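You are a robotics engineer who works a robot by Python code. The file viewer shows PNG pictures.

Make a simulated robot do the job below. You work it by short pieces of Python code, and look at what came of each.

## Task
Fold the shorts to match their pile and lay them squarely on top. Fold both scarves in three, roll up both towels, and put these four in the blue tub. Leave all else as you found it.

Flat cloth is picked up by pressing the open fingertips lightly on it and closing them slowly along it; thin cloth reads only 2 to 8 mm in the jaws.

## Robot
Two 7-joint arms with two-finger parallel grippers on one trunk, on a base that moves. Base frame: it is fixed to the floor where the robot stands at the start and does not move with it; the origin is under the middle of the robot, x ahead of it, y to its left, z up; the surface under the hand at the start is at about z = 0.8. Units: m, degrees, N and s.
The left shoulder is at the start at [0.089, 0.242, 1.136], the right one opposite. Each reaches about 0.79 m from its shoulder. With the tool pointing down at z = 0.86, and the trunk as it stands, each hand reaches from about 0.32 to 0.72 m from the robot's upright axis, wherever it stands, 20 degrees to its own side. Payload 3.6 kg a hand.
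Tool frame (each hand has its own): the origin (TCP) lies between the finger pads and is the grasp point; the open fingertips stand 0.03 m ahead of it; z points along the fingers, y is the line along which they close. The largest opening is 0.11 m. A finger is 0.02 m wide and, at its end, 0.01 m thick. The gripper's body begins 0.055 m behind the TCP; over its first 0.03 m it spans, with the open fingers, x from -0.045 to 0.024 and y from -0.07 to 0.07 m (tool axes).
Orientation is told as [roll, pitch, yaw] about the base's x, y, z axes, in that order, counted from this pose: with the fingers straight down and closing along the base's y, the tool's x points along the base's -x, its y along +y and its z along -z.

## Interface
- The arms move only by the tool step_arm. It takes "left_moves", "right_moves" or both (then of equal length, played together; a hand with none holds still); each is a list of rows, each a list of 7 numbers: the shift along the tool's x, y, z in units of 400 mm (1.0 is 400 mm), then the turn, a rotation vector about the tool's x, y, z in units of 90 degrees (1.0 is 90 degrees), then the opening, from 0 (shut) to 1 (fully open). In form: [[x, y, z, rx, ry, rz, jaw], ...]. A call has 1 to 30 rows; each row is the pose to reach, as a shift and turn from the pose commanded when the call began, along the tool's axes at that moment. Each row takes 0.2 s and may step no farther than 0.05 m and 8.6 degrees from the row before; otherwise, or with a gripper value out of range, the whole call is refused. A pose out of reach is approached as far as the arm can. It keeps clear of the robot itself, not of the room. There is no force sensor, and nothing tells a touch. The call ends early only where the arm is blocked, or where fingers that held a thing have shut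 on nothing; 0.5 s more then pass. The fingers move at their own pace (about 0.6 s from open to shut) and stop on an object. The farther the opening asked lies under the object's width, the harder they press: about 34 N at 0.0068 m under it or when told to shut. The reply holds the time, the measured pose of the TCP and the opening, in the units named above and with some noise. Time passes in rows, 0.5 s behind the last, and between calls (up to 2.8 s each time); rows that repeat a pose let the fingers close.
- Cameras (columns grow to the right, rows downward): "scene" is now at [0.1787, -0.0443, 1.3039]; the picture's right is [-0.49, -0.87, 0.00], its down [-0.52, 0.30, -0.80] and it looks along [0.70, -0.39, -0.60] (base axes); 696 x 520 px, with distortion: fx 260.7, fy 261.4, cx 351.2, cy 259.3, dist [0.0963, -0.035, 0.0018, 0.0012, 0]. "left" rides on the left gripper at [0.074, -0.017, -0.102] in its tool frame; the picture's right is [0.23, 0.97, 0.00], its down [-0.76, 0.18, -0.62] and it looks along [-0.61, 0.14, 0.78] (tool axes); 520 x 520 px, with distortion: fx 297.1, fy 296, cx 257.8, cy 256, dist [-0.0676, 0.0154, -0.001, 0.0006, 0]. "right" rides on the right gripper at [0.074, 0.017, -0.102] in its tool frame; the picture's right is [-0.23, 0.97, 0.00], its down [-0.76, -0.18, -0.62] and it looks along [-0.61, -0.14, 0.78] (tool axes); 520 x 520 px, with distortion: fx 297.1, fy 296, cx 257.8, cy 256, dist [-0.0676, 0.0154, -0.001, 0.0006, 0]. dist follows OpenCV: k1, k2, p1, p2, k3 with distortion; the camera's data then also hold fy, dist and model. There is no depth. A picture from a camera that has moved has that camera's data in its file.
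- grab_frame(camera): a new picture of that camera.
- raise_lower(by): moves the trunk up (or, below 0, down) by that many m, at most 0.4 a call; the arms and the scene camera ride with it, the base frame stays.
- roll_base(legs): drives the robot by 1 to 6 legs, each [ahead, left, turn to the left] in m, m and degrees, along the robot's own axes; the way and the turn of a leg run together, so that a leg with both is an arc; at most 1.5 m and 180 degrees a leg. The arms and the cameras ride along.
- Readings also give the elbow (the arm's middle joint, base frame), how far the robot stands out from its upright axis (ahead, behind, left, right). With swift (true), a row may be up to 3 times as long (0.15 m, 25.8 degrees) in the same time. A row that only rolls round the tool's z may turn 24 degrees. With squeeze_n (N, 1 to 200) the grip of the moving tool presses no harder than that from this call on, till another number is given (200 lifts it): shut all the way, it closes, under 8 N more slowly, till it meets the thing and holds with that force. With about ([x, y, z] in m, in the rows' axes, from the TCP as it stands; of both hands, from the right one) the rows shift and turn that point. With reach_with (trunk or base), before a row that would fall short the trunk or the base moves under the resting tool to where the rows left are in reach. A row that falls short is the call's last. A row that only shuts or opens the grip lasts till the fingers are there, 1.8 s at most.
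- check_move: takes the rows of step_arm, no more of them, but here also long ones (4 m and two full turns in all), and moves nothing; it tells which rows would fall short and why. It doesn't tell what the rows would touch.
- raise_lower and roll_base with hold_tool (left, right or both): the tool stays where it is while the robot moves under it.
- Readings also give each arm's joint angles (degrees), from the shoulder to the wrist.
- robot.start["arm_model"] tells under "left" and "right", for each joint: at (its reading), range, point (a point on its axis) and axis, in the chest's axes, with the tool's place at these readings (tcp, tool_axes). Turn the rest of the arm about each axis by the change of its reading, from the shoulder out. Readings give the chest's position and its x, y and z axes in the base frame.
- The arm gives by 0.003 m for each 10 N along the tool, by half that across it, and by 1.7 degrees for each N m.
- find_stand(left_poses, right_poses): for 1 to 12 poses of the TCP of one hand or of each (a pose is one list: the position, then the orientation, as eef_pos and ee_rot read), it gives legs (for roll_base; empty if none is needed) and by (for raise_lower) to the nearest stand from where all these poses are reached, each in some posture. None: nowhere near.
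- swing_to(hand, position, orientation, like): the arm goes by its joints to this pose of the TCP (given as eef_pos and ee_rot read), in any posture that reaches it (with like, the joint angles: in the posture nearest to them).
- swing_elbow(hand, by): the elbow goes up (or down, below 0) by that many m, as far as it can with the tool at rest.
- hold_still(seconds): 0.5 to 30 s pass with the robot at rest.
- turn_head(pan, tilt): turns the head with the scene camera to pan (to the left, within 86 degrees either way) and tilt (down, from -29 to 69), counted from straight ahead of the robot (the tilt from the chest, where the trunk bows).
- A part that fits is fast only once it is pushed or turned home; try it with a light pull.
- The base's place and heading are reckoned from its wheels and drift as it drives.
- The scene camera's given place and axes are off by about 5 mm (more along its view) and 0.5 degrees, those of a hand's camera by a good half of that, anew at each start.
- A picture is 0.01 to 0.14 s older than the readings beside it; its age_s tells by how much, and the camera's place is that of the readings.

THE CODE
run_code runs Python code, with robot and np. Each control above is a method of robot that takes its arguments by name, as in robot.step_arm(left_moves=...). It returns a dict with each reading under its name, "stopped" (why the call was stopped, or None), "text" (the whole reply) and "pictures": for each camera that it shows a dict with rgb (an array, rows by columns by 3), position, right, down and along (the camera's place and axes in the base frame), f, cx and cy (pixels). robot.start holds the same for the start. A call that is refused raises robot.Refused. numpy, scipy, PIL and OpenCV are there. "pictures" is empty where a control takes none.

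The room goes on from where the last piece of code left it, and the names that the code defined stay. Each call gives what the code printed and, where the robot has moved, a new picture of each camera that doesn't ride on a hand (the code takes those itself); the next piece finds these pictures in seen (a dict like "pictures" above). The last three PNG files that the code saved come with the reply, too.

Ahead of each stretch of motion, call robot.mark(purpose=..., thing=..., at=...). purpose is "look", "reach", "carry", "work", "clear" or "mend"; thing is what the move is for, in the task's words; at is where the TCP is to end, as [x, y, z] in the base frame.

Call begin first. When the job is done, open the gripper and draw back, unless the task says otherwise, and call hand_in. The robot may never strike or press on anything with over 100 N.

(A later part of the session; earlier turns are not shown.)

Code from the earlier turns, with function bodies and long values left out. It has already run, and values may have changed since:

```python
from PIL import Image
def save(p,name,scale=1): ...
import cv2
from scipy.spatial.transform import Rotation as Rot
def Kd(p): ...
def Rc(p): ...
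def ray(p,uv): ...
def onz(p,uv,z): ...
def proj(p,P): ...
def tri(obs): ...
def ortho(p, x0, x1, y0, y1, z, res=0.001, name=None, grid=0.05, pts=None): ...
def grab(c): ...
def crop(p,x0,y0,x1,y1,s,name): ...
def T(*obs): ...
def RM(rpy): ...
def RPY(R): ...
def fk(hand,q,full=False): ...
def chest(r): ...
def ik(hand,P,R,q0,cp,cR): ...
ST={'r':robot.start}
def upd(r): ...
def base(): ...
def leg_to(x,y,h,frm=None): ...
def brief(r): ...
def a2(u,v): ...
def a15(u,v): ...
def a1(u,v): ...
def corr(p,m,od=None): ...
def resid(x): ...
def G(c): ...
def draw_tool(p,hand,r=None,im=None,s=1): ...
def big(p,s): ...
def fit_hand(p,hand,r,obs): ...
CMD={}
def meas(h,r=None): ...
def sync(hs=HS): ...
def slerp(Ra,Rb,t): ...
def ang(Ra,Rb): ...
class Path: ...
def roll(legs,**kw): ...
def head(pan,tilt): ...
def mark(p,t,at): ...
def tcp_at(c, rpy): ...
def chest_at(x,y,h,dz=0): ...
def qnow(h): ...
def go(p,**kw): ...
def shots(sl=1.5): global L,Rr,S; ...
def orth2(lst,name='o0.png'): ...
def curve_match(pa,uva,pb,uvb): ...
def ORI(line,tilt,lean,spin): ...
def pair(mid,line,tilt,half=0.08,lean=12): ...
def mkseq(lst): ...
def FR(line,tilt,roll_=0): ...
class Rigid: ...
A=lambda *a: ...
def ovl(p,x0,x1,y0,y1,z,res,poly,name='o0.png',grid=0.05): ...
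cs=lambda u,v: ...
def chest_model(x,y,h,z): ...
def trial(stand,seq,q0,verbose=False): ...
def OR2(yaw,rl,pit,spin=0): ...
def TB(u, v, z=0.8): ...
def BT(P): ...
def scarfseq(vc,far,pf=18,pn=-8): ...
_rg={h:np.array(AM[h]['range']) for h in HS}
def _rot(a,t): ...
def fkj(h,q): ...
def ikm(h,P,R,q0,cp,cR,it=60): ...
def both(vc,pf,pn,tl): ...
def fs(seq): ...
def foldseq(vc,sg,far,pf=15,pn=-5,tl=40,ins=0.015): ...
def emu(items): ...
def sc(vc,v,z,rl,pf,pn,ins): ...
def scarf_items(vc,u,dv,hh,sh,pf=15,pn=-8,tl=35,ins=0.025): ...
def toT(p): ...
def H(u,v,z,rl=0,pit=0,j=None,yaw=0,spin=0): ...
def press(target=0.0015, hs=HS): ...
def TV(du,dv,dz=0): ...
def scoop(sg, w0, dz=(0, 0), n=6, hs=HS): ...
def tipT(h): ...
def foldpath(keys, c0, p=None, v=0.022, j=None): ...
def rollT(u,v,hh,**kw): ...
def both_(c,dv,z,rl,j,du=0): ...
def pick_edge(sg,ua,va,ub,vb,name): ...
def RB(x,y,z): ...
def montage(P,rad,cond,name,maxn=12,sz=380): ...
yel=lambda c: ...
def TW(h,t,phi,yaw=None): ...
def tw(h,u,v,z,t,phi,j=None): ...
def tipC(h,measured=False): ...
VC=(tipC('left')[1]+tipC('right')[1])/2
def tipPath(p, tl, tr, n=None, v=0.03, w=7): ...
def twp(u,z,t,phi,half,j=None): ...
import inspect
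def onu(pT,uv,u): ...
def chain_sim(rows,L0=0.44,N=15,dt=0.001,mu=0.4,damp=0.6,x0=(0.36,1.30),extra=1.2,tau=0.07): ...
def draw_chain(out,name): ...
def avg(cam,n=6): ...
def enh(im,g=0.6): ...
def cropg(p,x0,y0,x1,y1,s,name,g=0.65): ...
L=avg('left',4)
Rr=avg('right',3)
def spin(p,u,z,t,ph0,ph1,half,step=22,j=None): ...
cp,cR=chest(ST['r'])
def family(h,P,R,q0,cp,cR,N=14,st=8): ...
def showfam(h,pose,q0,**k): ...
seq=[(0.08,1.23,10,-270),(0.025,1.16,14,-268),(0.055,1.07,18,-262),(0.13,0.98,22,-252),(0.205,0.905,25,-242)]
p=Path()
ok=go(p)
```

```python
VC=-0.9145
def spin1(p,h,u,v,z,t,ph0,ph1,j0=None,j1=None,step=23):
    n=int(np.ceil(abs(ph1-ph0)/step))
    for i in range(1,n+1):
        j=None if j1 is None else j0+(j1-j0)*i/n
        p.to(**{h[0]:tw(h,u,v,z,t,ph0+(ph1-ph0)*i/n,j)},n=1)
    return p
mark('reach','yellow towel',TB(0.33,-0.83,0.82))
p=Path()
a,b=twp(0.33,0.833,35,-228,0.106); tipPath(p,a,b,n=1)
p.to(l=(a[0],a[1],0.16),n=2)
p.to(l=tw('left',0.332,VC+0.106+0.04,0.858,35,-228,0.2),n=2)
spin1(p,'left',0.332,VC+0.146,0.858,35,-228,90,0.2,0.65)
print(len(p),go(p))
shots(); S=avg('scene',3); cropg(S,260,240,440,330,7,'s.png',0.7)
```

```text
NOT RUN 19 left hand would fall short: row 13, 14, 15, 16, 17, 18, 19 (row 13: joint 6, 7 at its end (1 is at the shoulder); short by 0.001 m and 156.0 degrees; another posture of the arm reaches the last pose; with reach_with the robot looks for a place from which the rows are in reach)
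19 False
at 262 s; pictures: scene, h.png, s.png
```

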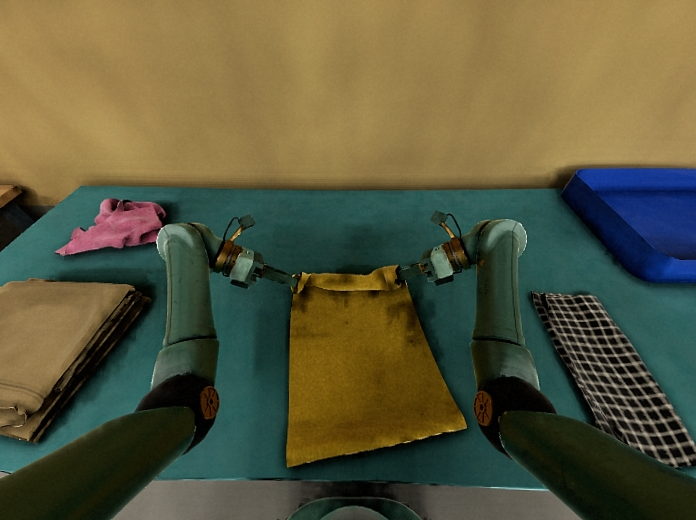

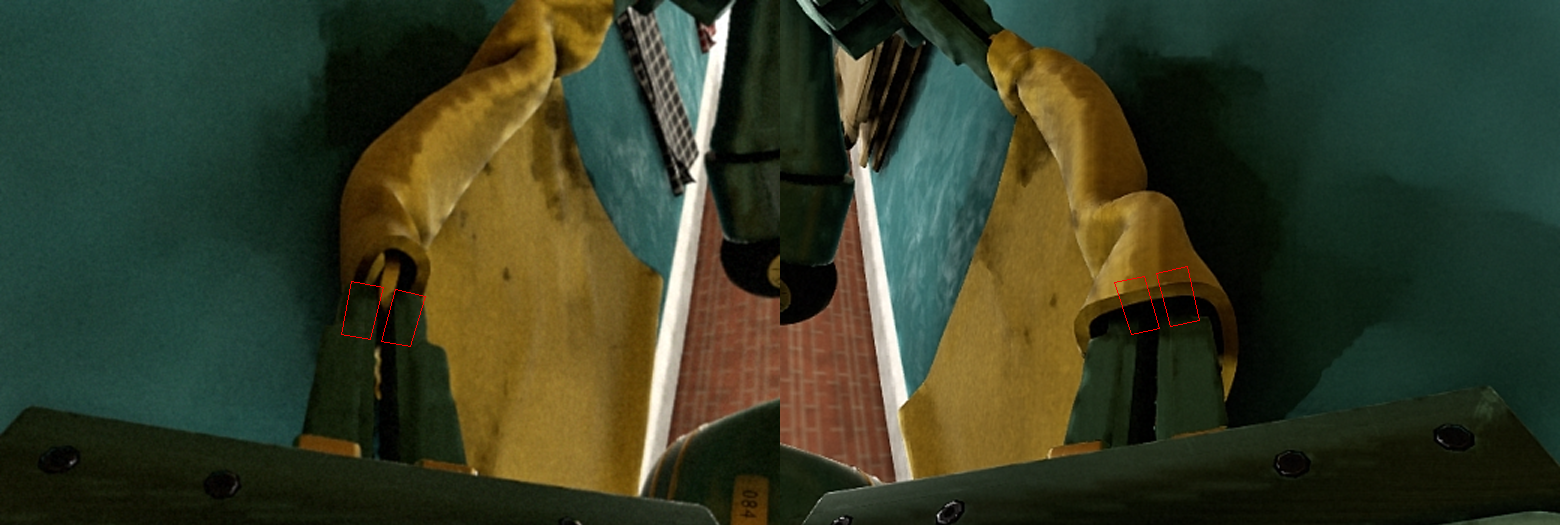

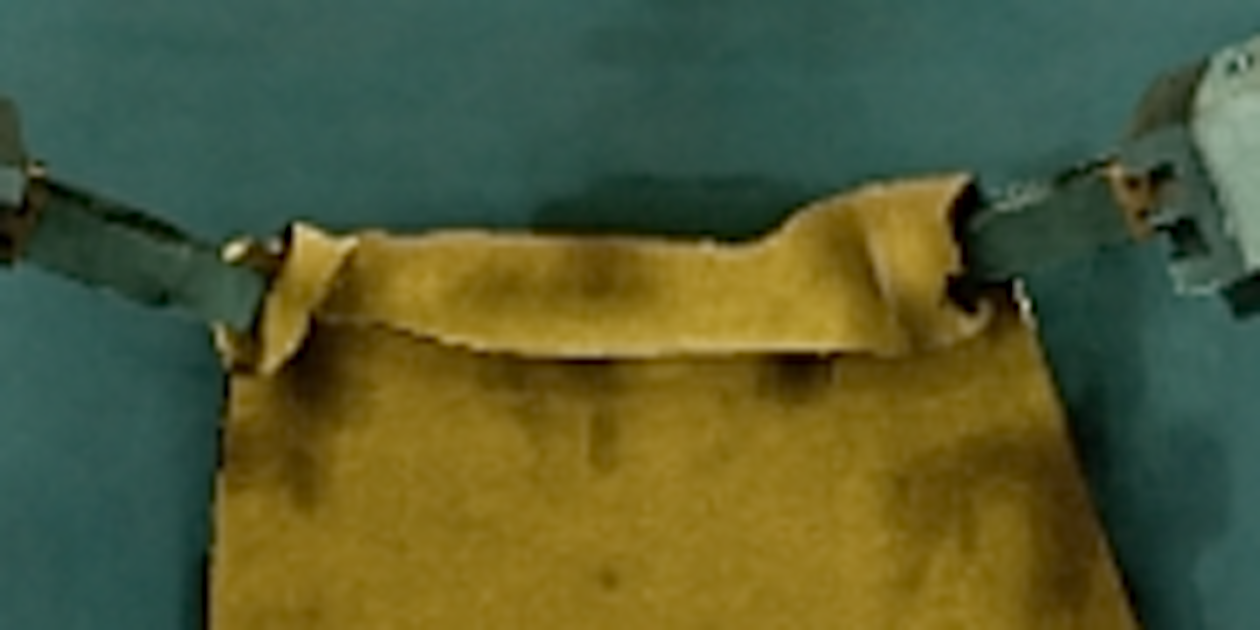

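```python
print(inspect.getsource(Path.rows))
_rows0=Path.rows if '_rows0' not in globals() else _rows0
def _rows(s,h,*a,**k):
    rs=_rows0(s,h,*a,**k); prev=np.zeros(3); out=[]
    for r_ in rs:
        v=np.array(r_[3:6]); n=np.linalg.norm(v)
        if n>1e-6:
            alt=v-4*v/n
            if np.linalg.norm(alt-prev)<np.linalg.norm(v-prev): v=alt
        prev=v; out.append([*r_[:3],*map(float,v),r_[6]])
    return out
Path.rows=_rows
print(np.round(p.rows('left'),2)[-8:])
print(len(p),go(p))
shots(); S=avg('scene',3); cropg(S,260,240,440,330,7,'s.png',0.7)
```

```text
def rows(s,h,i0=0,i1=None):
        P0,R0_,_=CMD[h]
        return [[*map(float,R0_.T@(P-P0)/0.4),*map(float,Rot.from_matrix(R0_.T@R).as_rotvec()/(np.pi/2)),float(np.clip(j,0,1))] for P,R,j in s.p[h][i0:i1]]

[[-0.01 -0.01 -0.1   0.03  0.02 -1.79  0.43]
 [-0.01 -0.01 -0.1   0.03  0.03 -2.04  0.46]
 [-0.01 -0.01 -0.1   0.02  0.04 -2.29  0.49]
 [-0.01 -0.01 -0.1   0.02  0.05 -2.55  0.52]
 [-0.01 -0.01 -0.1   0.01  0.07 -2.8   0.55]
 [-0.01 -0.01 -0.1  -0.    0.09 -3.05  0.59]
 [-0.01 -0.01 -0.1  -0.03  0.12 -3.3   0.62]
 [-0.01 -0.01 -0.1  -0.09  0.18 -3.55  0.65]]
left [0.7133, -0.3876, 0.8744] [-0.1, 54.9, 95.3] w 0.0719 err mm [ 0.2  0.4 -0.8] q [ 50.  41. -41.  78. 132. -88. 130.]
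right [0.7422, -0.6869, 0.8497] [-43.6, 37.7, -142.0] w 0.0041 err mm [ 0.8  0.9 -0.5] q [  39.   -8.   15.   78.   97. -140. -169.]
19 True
at 272 s; pictures: scene, h.png, s.png
```

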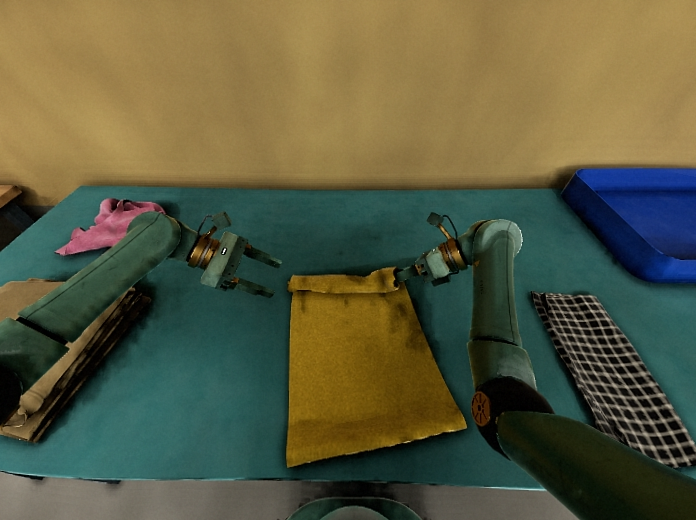

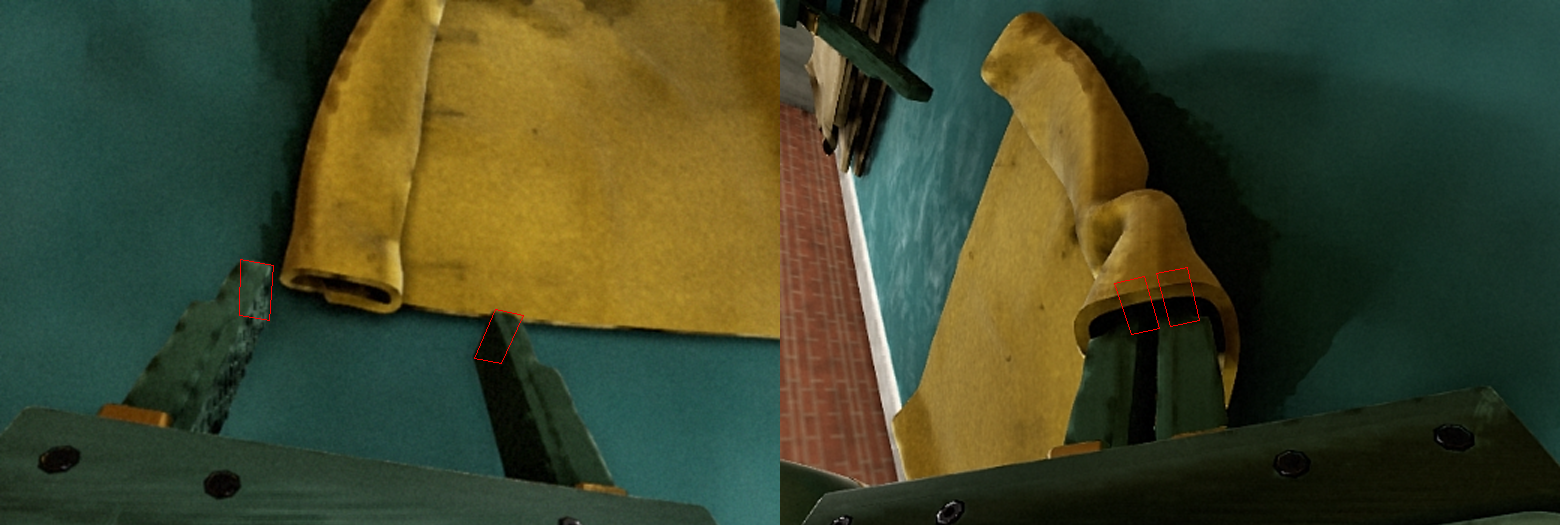

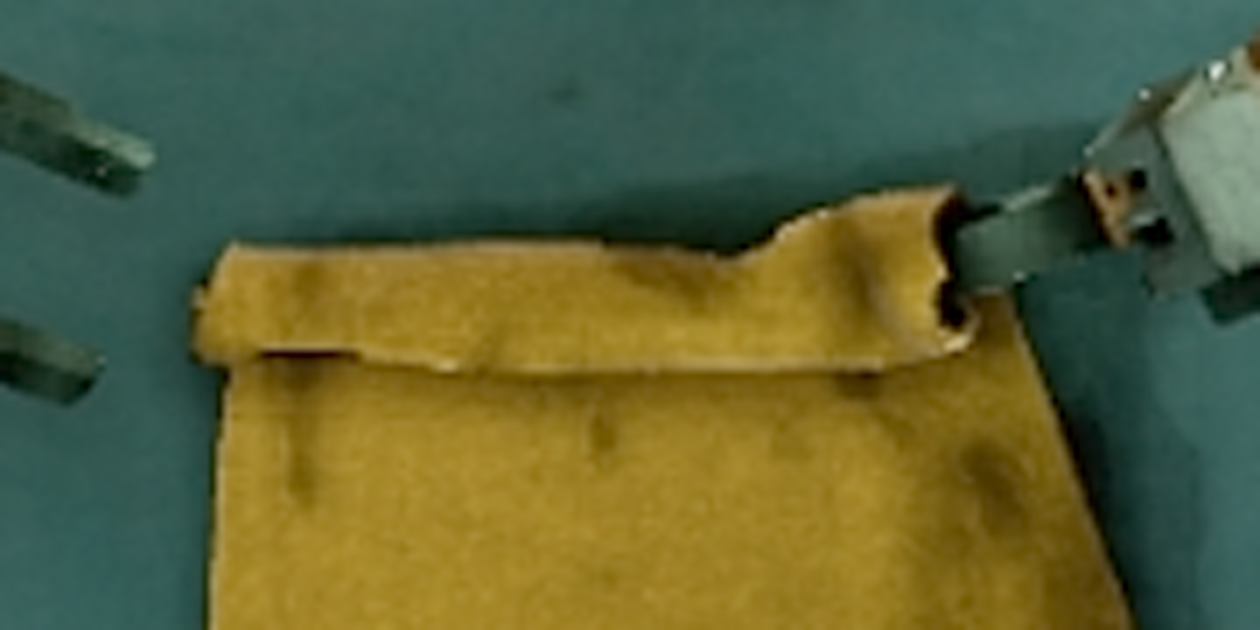

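```python
Lt=toT(L)
for z in (0.812,0.82): print(np.round(onz(Lt,np.array([(282,280),(402,298),(300,200),(412,200),(325,100),(425,100),(600,328)])/1.5,z),3).tolist())
im=ortho(Lt,0.22,0.42,-0.98,-0.74,0.814,0.00025); Image.fromarray(enh(im,0.7)).save('o.png')
```

```text
[[0.372, -0.798, 0.812], [0.318, -0.8, 0.812], [0.371, -0.841, 0.812], [0.318, -0.854, 0.812], [0.369, -0.905, 0.812], [0.317, -0.921, 0.812], [0.218, -0.804, 0.812]]
[[0.37, -0.794, 0.82], [0.32, -0.795, 0.82], [0.37, -0.835, 0.82], [0.32, -0.847, 0.82], [0.368, -0.896, 0.82], [0.318, -0.912, 0.82], [0.224, -0.799, 0.82]]
at 272 s; pictures: o.png
```

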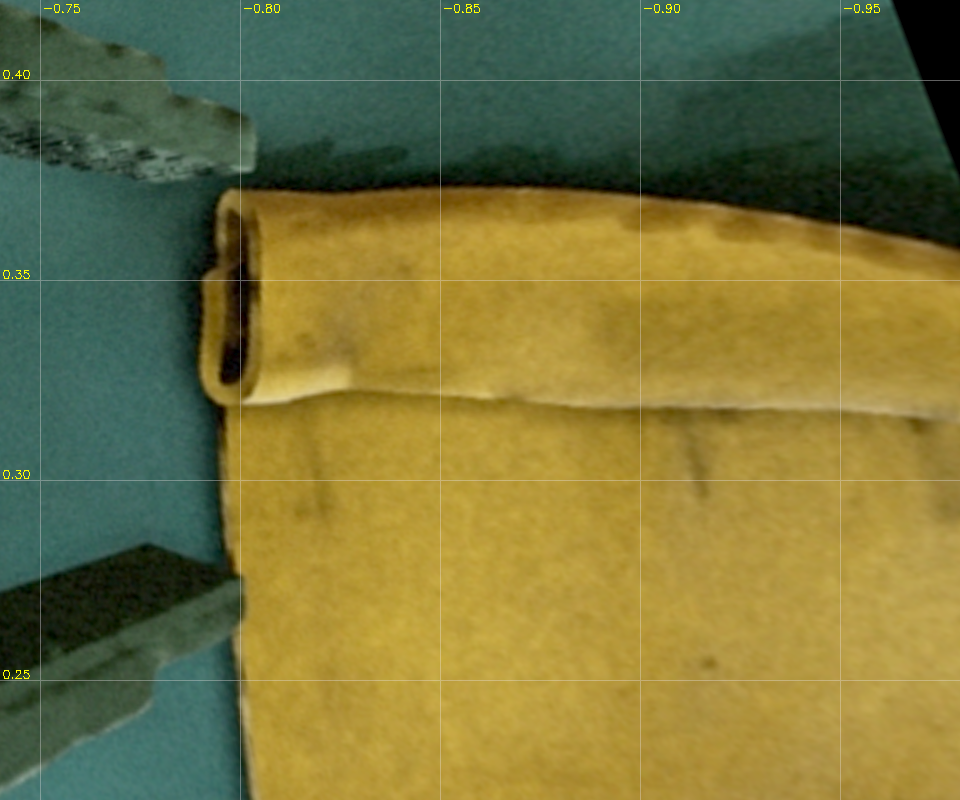

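```python
p=Path()
tipPath(p,tw('left',0.346,-0.815,0.835,28,90,0.66),None,v=0.025)
tipPath(p,tw('left',0.346,-0.833,0.8195,25,90,0.66),None,n=2)
mark('reach','yellow towel',TB(0.346,-0.81,0.83))
tipPath(p,tw('left',0.356,-0.833,0.8195,25,90,0.1),None,n=4)
tipPath(p,tw('left',0.356,-0.833,0.8195,25,90,0.0),None,n=1)
print(go(p))
shots()
```

```text
left [0.7446, -0.4466, 0.8323] [0.6, 65.0, 95.9] w 0.0097 err mm [0.9 0.2 0.1] q [ 50.  26. -40.  60. 134. -87. 117.]
True
at 275 s; pictures: scene, h.png
```

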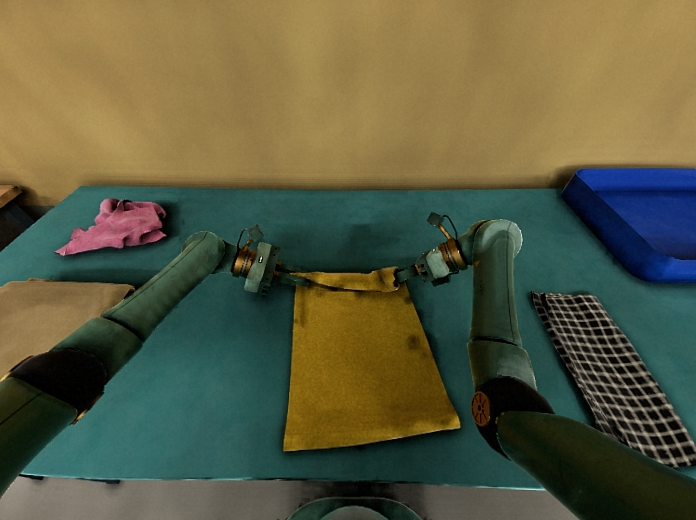

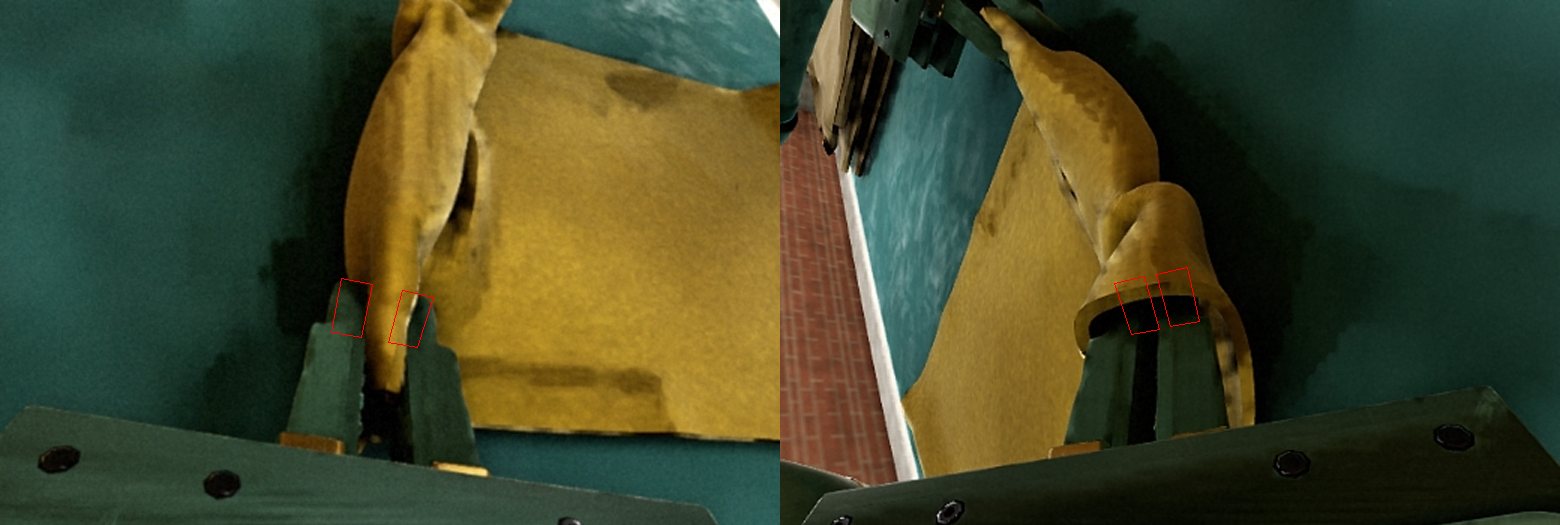

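```python
mark('reach','yellow towel',TB(0.33,-1.04,0.83))
P0,R0_,_=CMD['right']
p=Path().to(r=(P0,R0_,0.11),n=1).to(r=(P0,R0_,0.11),n=1)
p.to(r=tw('right',0.328,VC-0.106-0.058,0.862,35,-228,0.11),n=4)
spin1(p,'right',0.328,VC-0.164,0.862,35,-228,90,0.11,0.68)
print(len(p),go(p))
shots(); S=avg('scene',3); cropg(S,260,240,440,330,7,'s.png',0.7)
im=ortho(toT(Rr),0.22,0.42,-1.12,-0.88,0.812,0.00025); Image.fromarray(enh(im,0.7)).save('o.png')
```

```text
right [0.7487, -0.7451, 0.879] [-0.4, 54.9, -85.2] w 0.0751 err mm [ 1.1  0.4 -0.2] q [ 48.  35. -37.  79. 126. -91. 136.]
20 True
at 279 s; pictures: scene, h.png, s.png, o.png
```

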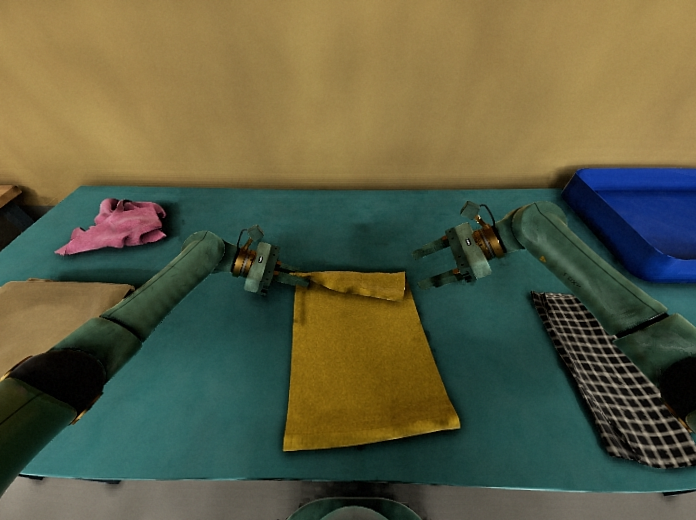

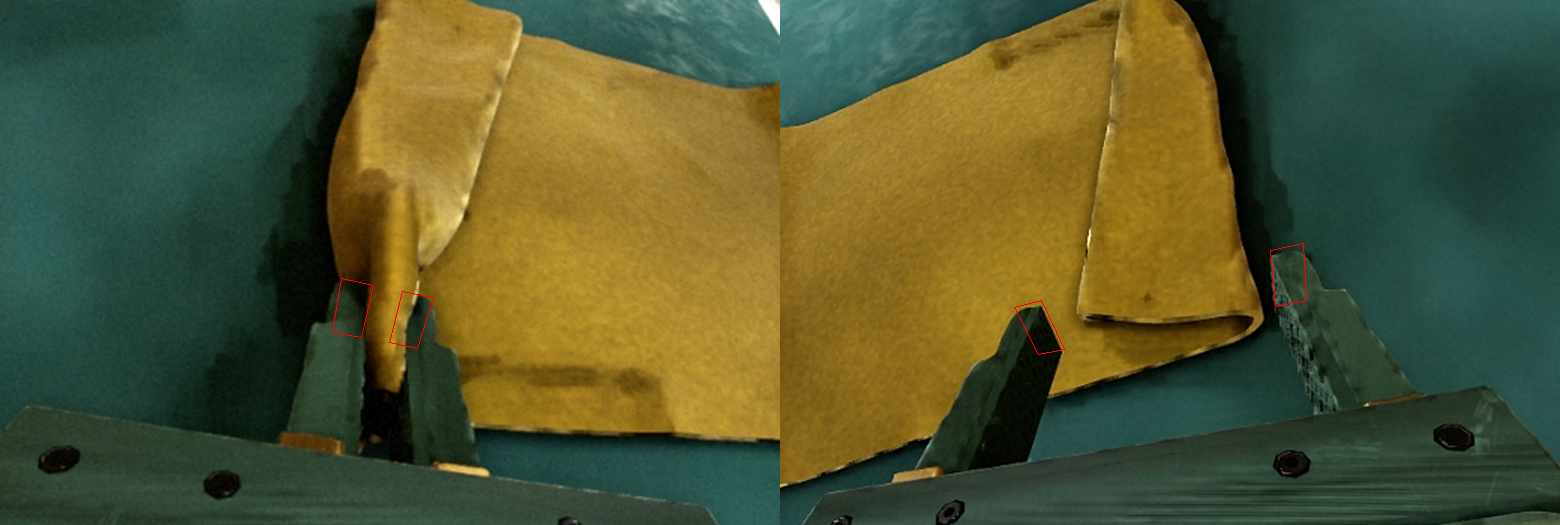

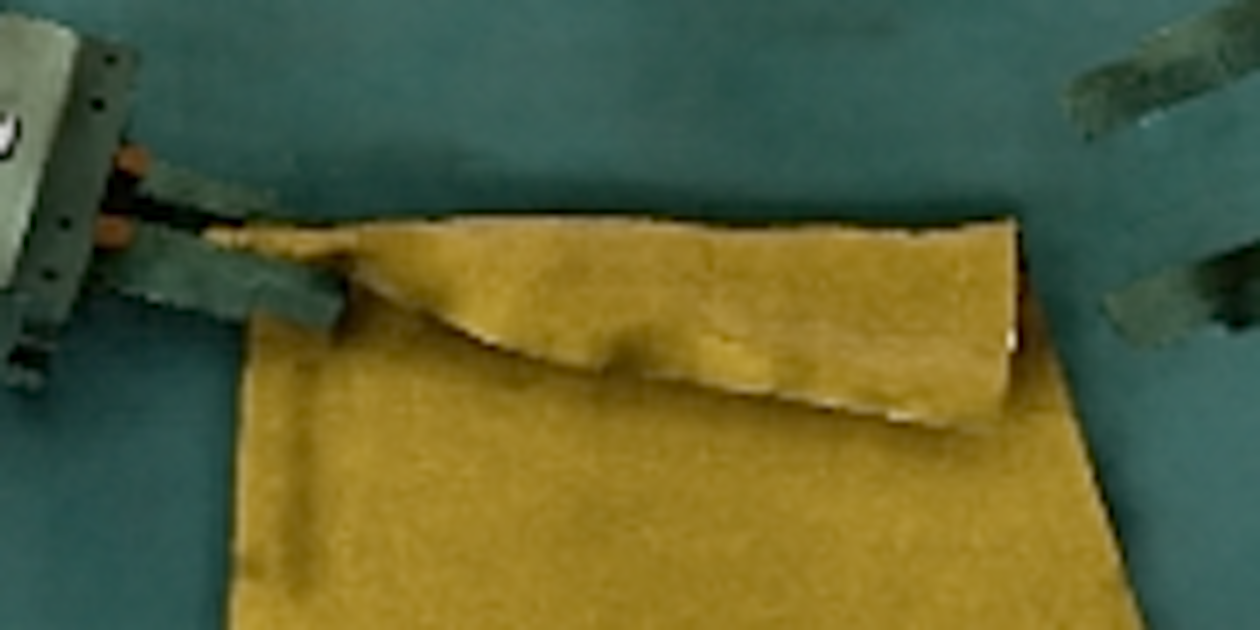

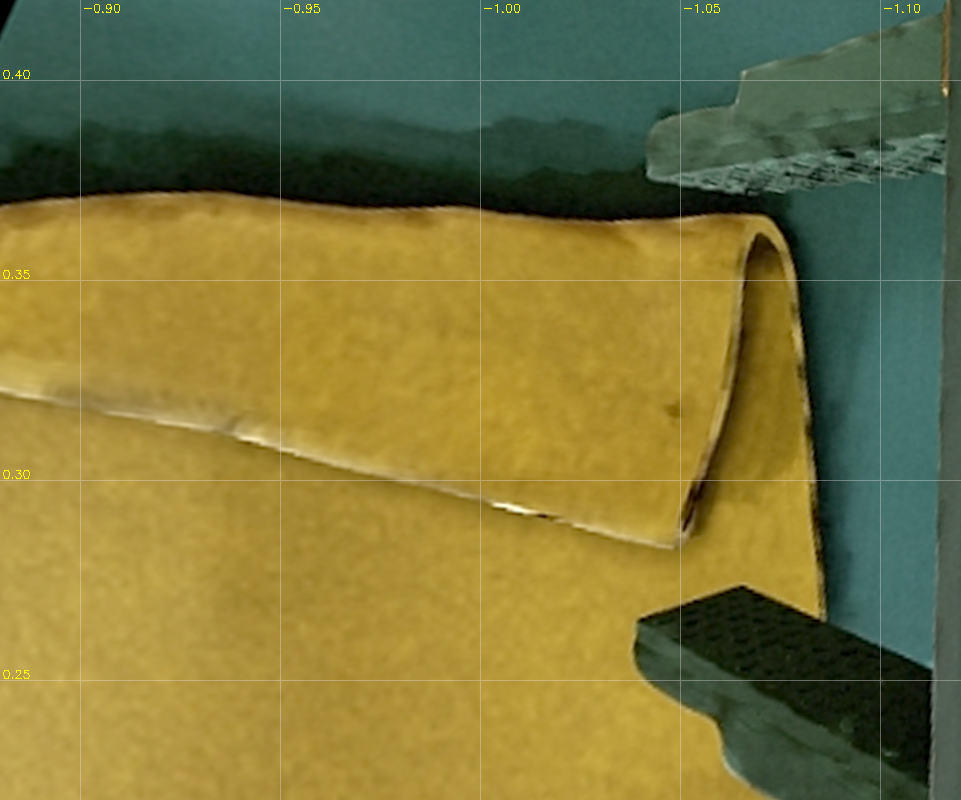

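```python
RrA=avg('right',3)
p=Path(); tipPath(p,None,tw('right',0.322,-1.035,0.828,27,90,0.92),v=0.025)
print(go(p))
Rr=avg('right',3)
a=enh(big(RrA,2),0.7)[:700]; b=draw_tool(Rr,'right',im=enh(big(Rr,2),0.7),s=2)[:700]
Image.fromarray(np.hstack([a,b])).save('r.png')
```

```text
right [0.7373, -0.7043, 0.841] [-0.3, 62.7, -84.9] w 0.1011 err mm [ 0.2  0.7 -0.6] q [ 43.  29. -35.  74. 126. -86. 126.]
True
at 280 s; pictures: scene
```

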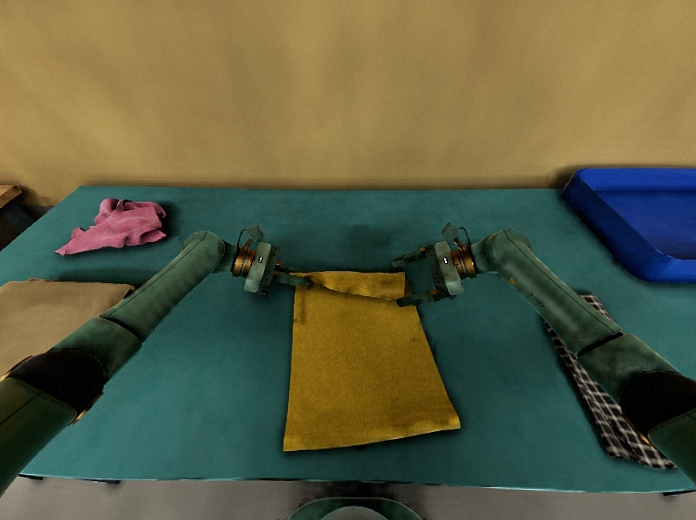

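```python
a=enh(big(RrA,2),0.7)[:700]; b=draw_tool(Rr,'right',im=enh(big(Rr,2),0.7),s=2)[:700]
Image.fromarray(np.hstack([a,b])).save('r2.png')
def sweep(pa,pb,u0,u1,v0,v1,zs,res=0.0005):
    out=[]
    for z in zs:
        A_=[cv2.GaussianBlur(ortho(toT(q),u0,u1,v0,v1,z,res,grid=0).astype(np.float32).mean(2),(0,0),1.5) for q in (pa,pb)]
        A_=[x-cv2.GaussianBlur(x,(0,0),12) for x in A_]
        out.append((round(z,4),round(float((A_[0]*A_[1]).sum()/np.sqrt((A_[0]**2).sum()*(A_[1]**2).sum())),2)))
    return out
print(sweep(RrA,Rr,0.27,0.33,-1.0,-0.9,np.arange(0.794,0.818,0.002)))
print(sweep(RrA,Rr,0.2,0.28,-0.99,-0.86,np.arange(0.794,0.818,0.002)))
```

```text
[(np.float64(0.794), 0.15), (np.float64(0.796), 0.19), (np.float64(0.798), 0.23), (np.float64(0.8), 0.28), (np.float64(0.802), 0.33), (np.float64(0.804), 0.38), (np.float64(0.806), 0.43), (np.float64(0.808), 0.44), (np.float64(0.81), 0.46), (np.float64(0.812), 0.46), (np.float64(0.814), 0.46), (np.float64(0.816), 0.46)]
[(np.float64(0.794), 0.49), (np.float64(0.796), 0.63), (np.float64(0.798), 0.77), (np.float64(0.8), 0.86), (np.float64(0.802), 0.88), (np.float64(0.804), 0.8), (np.float64(0.806), 0.65), (np.float64(0.808), 0.56), (np.float64(0.81), 0.45), (np.float64(0.812), 0.32), (np.float64(0.814), 0.25), (np.float64(0.816), 0.25)]
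at 280 s; pictures: none, as the robot has not moved
```

View r2.png

```text
The path r2.png is not an absolute path, it should start with `/`. Maybe you meant /r2.png?
```

```python
import os; print(os.getcwd())
b=draw_tool(Rr,'right',im=enh(big(Rr,2.5),0.7),s=2.5)[:900]; Image.fromarray(b).save('r.png')
im=ortho(toT(Rr),0.22,0.42,-1.12,-0.88,0.805,0.00025); Image.fromarray(enh(im,0.7)).save('o.png')
```

```text
/workdir/runs/start0
at 280 s; pictures: r.png, o.png
```

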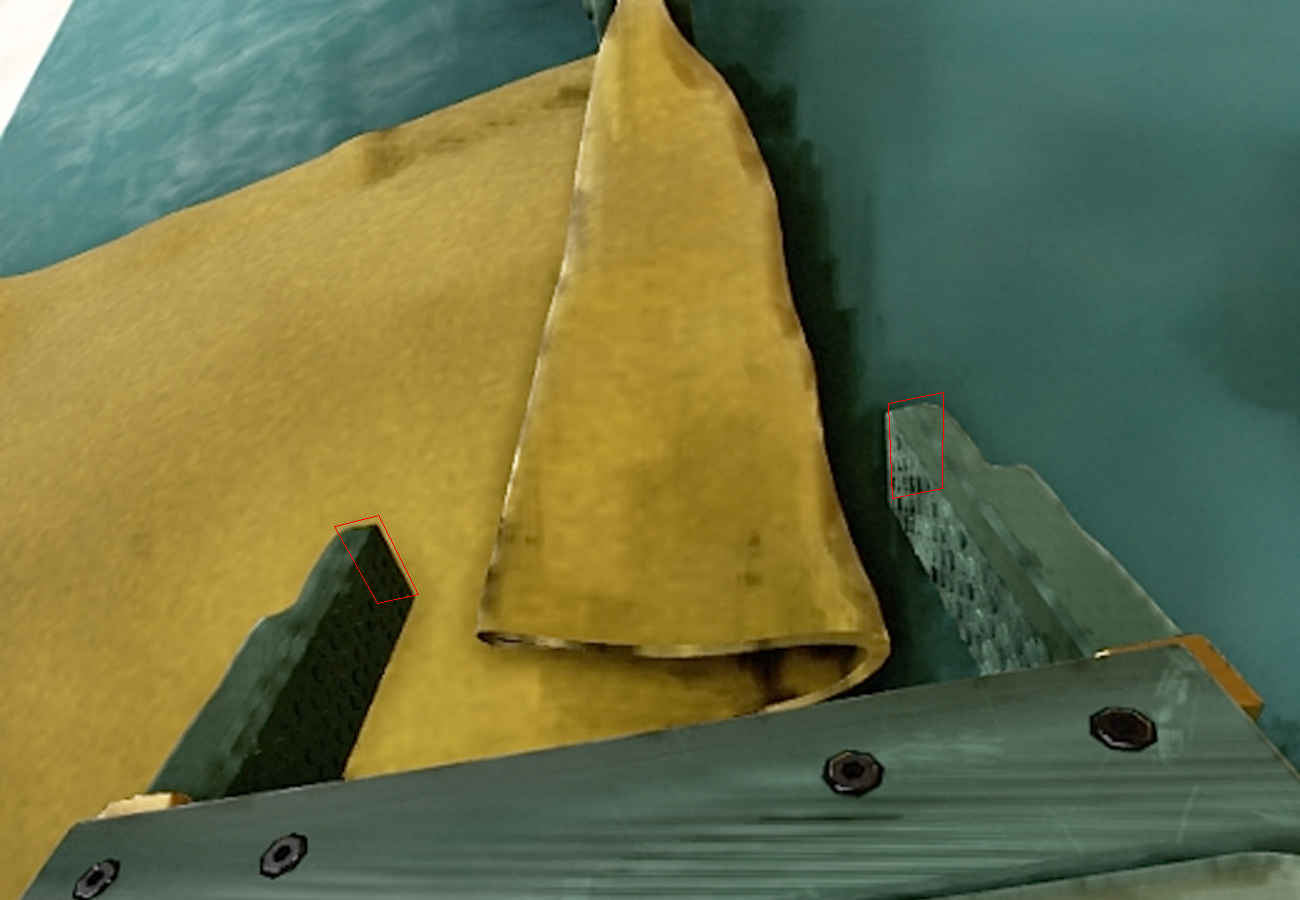

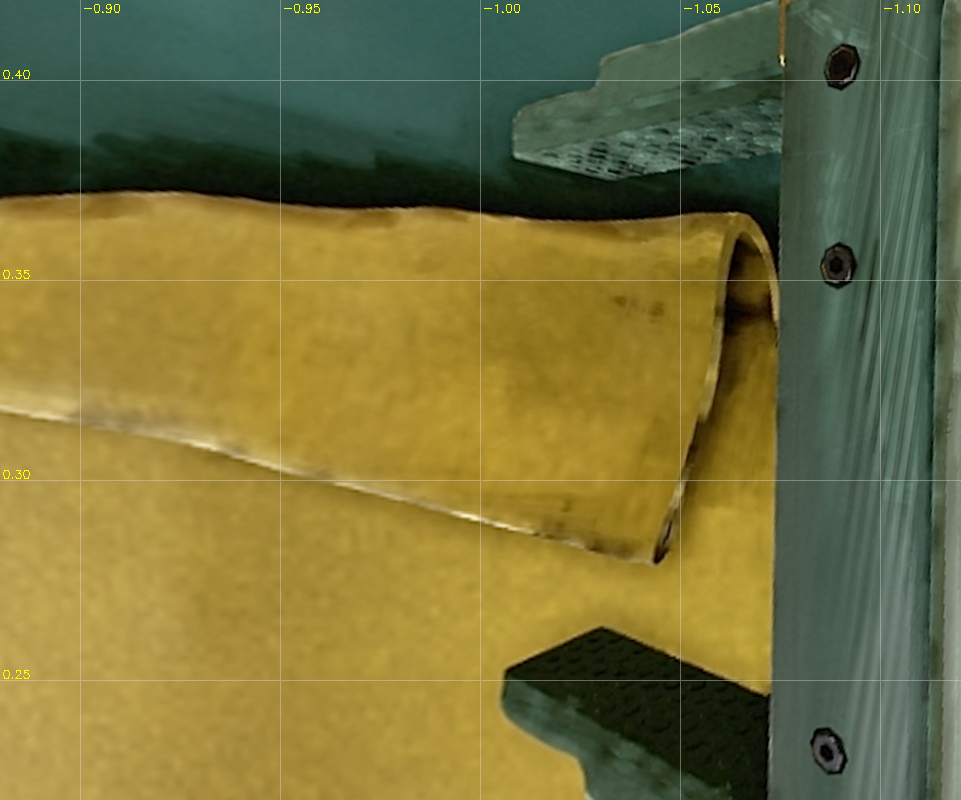

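```python
p=Path()
tipPath(p,None,tw('right',0.322,-1.023,0.8128,25,90,0.92),n=2)
tipPath(p,None,tw('right',0.351,-1.023,0.8128,25,90,0.1),n=6)
tipPath(p,None,tw('right',0.351,-1.023,0.8128,25,90,0.0),n=1)
print(go(p))
shots(); S=avg('scene',3); cropg(S,260,240,440,330,7,'s.png',0.7)
```

```text
right [0.765, -0.6893, 0.8263] [0.2, 65.1, -84.5] w 0.01 err mm [0.4 1.1 0.8] q [ 48.  22. -35.  60. 128. -88. 119.]
True
at 283 s; pictures: scene, h.png, s.png
```

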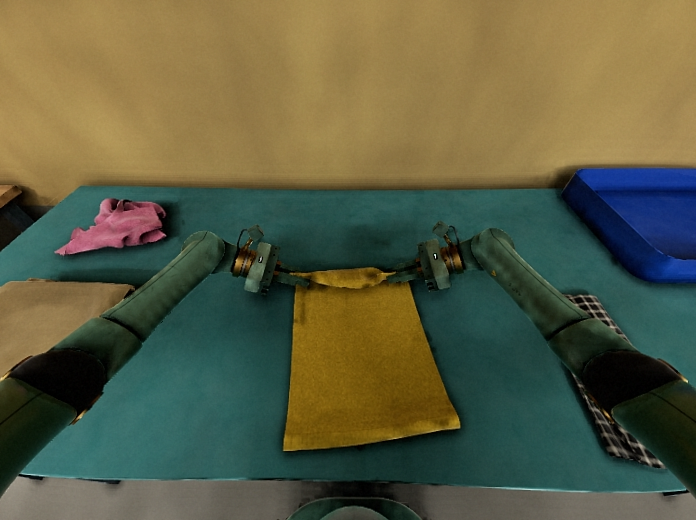

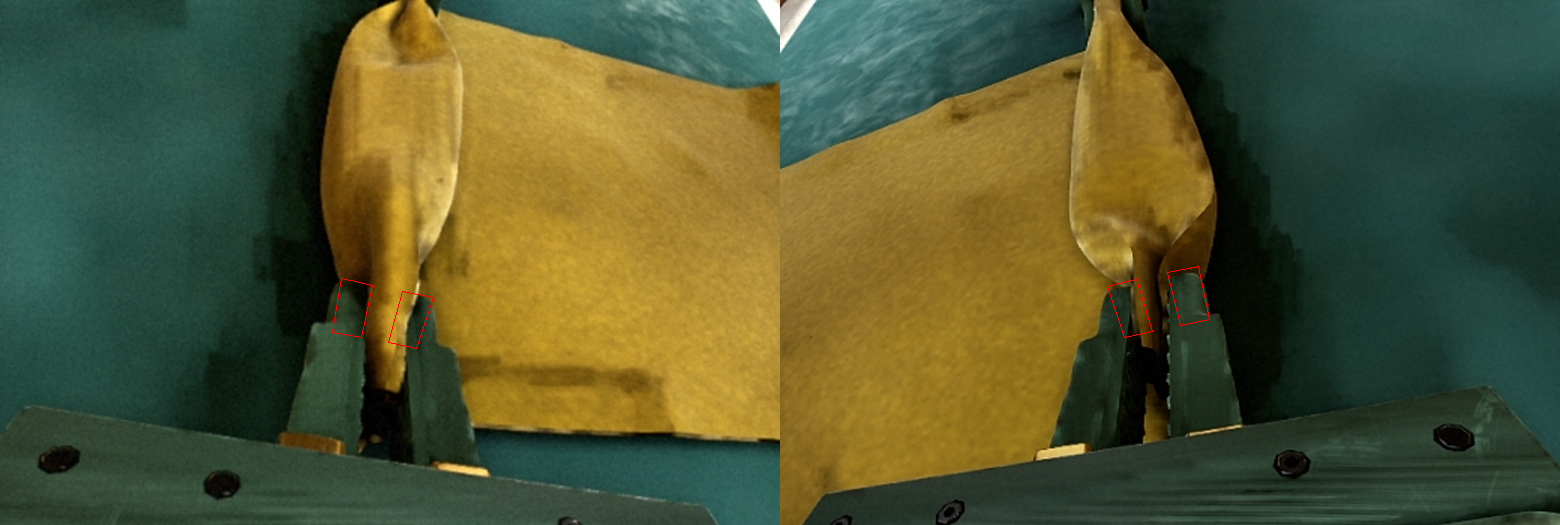

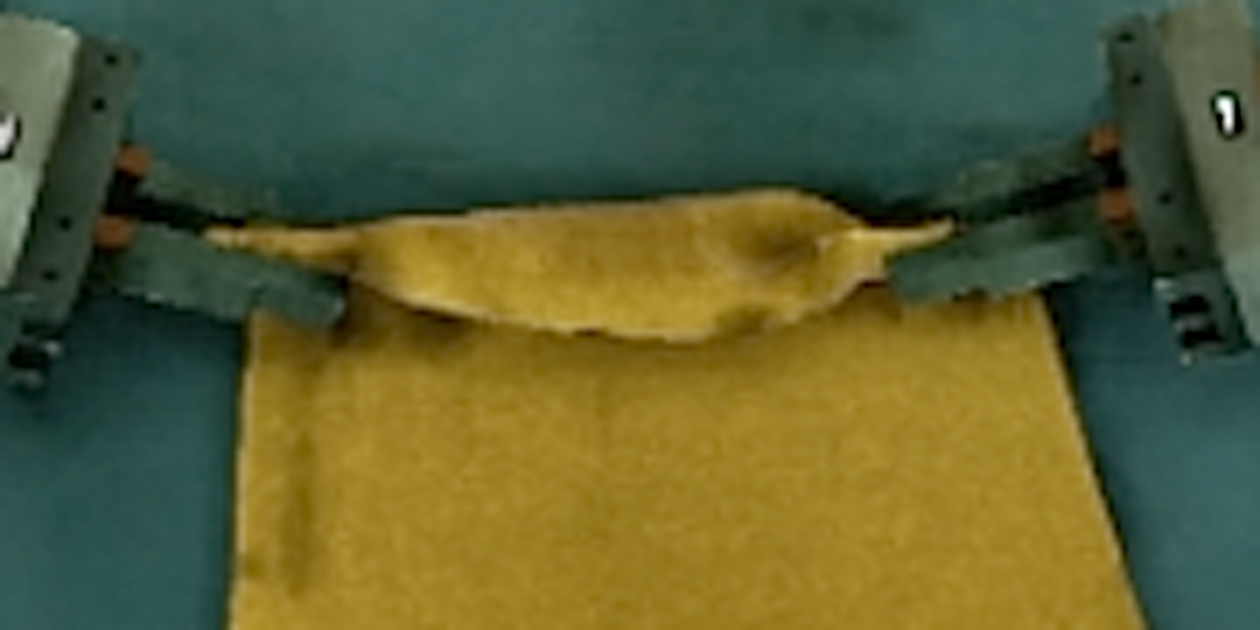

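```python
def lowest(P,R):
    pts=[[x,y,z] for x in (-0.045,0.024) for y in (-0.07,0.07) for z in (-0.055,-0.11)]+[[x,y,z] for x in (0.06,0.105) for y in (-0.04,0.04) for z in (-0.09,-0.135)]
    return min((P+R@np.array(q))[2] for q in pts)
def stroke(uL,uR,vL,vR,zL,zR,t0,ph0,du,phL,phR,zend,tend,zmid=0.89,tmid=18,n=16,dv=0.002,dvc=0):
    p=Path(); low=[]
    for i in range(1,n+1):
        s=i/n; up=min(1,i/3.5); dn=min(1,(n-i)/3.5); up=np.sin(up*np.pi/2); dn=np.sin(dn*np.pi/2)
        ss=(i-0.5*min(i,1))/(n-0.5); d={}
        for h,u,v,z,ph1,sg in (('left',uL,vL,zL,phL,1),('right',uR,vR,zR,phR,-1)):
            ze=zend+(0.004 if h=='left' else -0.001)
            zz=z+(zmid-z)*up if s<0.5 else ze+(zmid-ze)*dn
            tt=t0+(tmid-t0)*min(1,max(0,i-1)/3) if s<0.5 else tend+(tmid-tend)*min(1,(n-i)/4)
            p0=ph0 if np.isscalar(ph0) else ph0[sg<0]
            d[h[0]]=tw(h,u+du*ss,v+sg*dv*up+dvc*ss,zz,tt,p0+(ph1-p0)*ss); low.append(lowest(*d[h[0]][:2]))
        p.to(**d,n=1)
    return p,np.round(low,3).reshape(-1,2)
p,low=stroke(0.356,0.351,-0.833,-1.023,0.8195,0.8128,25,90,-0.085,-236,-212,0.833,33)
print(low.T); p.check()
```

```text
[[0.834 0.838 0.84  0.84  0.848 0.846 0.828 0.82  0.826 0.82  0.827 0.846 0.853 0.844 0.829 0.819]
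 [0.831 0.838 0.84  0.839 0.848 0.846 0.837 0.823 0.821 0.824 0.82  0.829 0.852 0.849 0.831 0.809]]
rows 16 every row is in reach
at 283 s; pictures: scene
```

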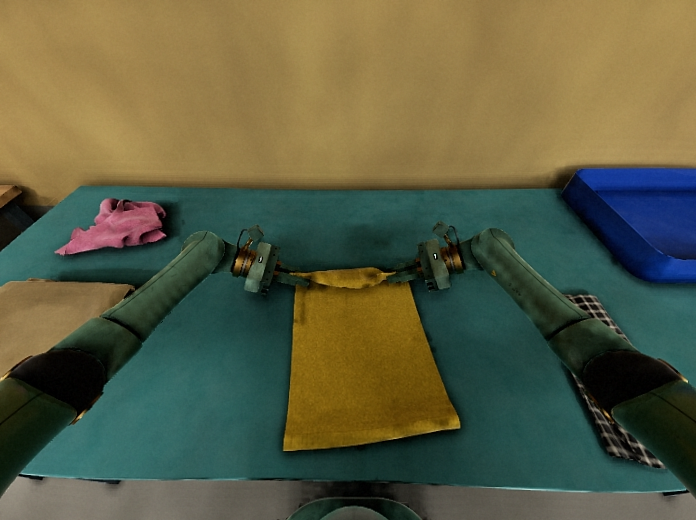

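```python
def stroke(uL,uR,vL,vR,zL,zR,t0,ph0,du,phL,phR,zend,tend,zmid=0.89,tmid=18,n=16,dv=0.002,dvc=0,back=0.035):
    p=Path(); low=[]
    for i in range(1,n+1):
        s=i/n; up=min(1,i/3.5); dn=min(1,(n-i)/3.5); up=np.sin(up*np.pi/2); dn=np.sin(dn*np.pi/2)
        ss=(i-0.5*min(i,1))/(n-0.5); d={}
        uu=np.interp(i,[0,n-4,n-3,n],[0,du-back,du-back,du])
        for h,u,v,z,ph1,sg in (('left',uL,vL,zL,phL,1),('right',uR,vR,zR,phR,-1)):
            ze=zend+(0.004 if h=='left' else -0.001)
            zz=z+(zmid-z)*up if s<0.5 else ze+(zmid-ze)*dn
            tt=t0+(tmid-t0)*min(1,max(0,i-1)/3) if s<0.5 else tend+(tmid-tend)*min(1,(n-i)/4)
            p0=ph0 if np.isscalar(ph0) else ph0[sg<0]
            d[h[0]]=tw(h,u+uu,v+sg*dv*up+dvc*ss,zz,tt,p0+(ph1-p0)*ss); low.append(lowest(*d[h[0]][:2]))
        p.to(**d,n=1)
    return p,np.round(low,3).reshape(-1,2)
p,low=stroke(0.356,0.351,-0.833,-1.023,0.8195,0.8128,25,90,-0.085,-236,-218,0.834,33)
mark('work','yellow towel',TB(0.27,-0.93,0.84))
print(low.min(0),go(p,swift=True))
shots(); S=avg('scene',3); cropg(S,260,260,480,470,4.5,'s.png',0.7)
```

```text
left [0.6601, -0.4563, 0.8531] [41.1, 44.2, 146.5] w 0.0072 err mm [ 0.9 -0.1 -1.2] q [  28.   -3.   12.   94.  114. -147. -165.]
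right [0.6805, -0.6987, 0.8487] [-50.7, 30.7, -151.8] w 0.0084 err mm [ 0.3  1.  -0.6] q [  27.   -4.   10.   94.  109. -142. -150.]
[0.82 0.81] True
at 287 s; pictures: scene, h.png, s.png
```

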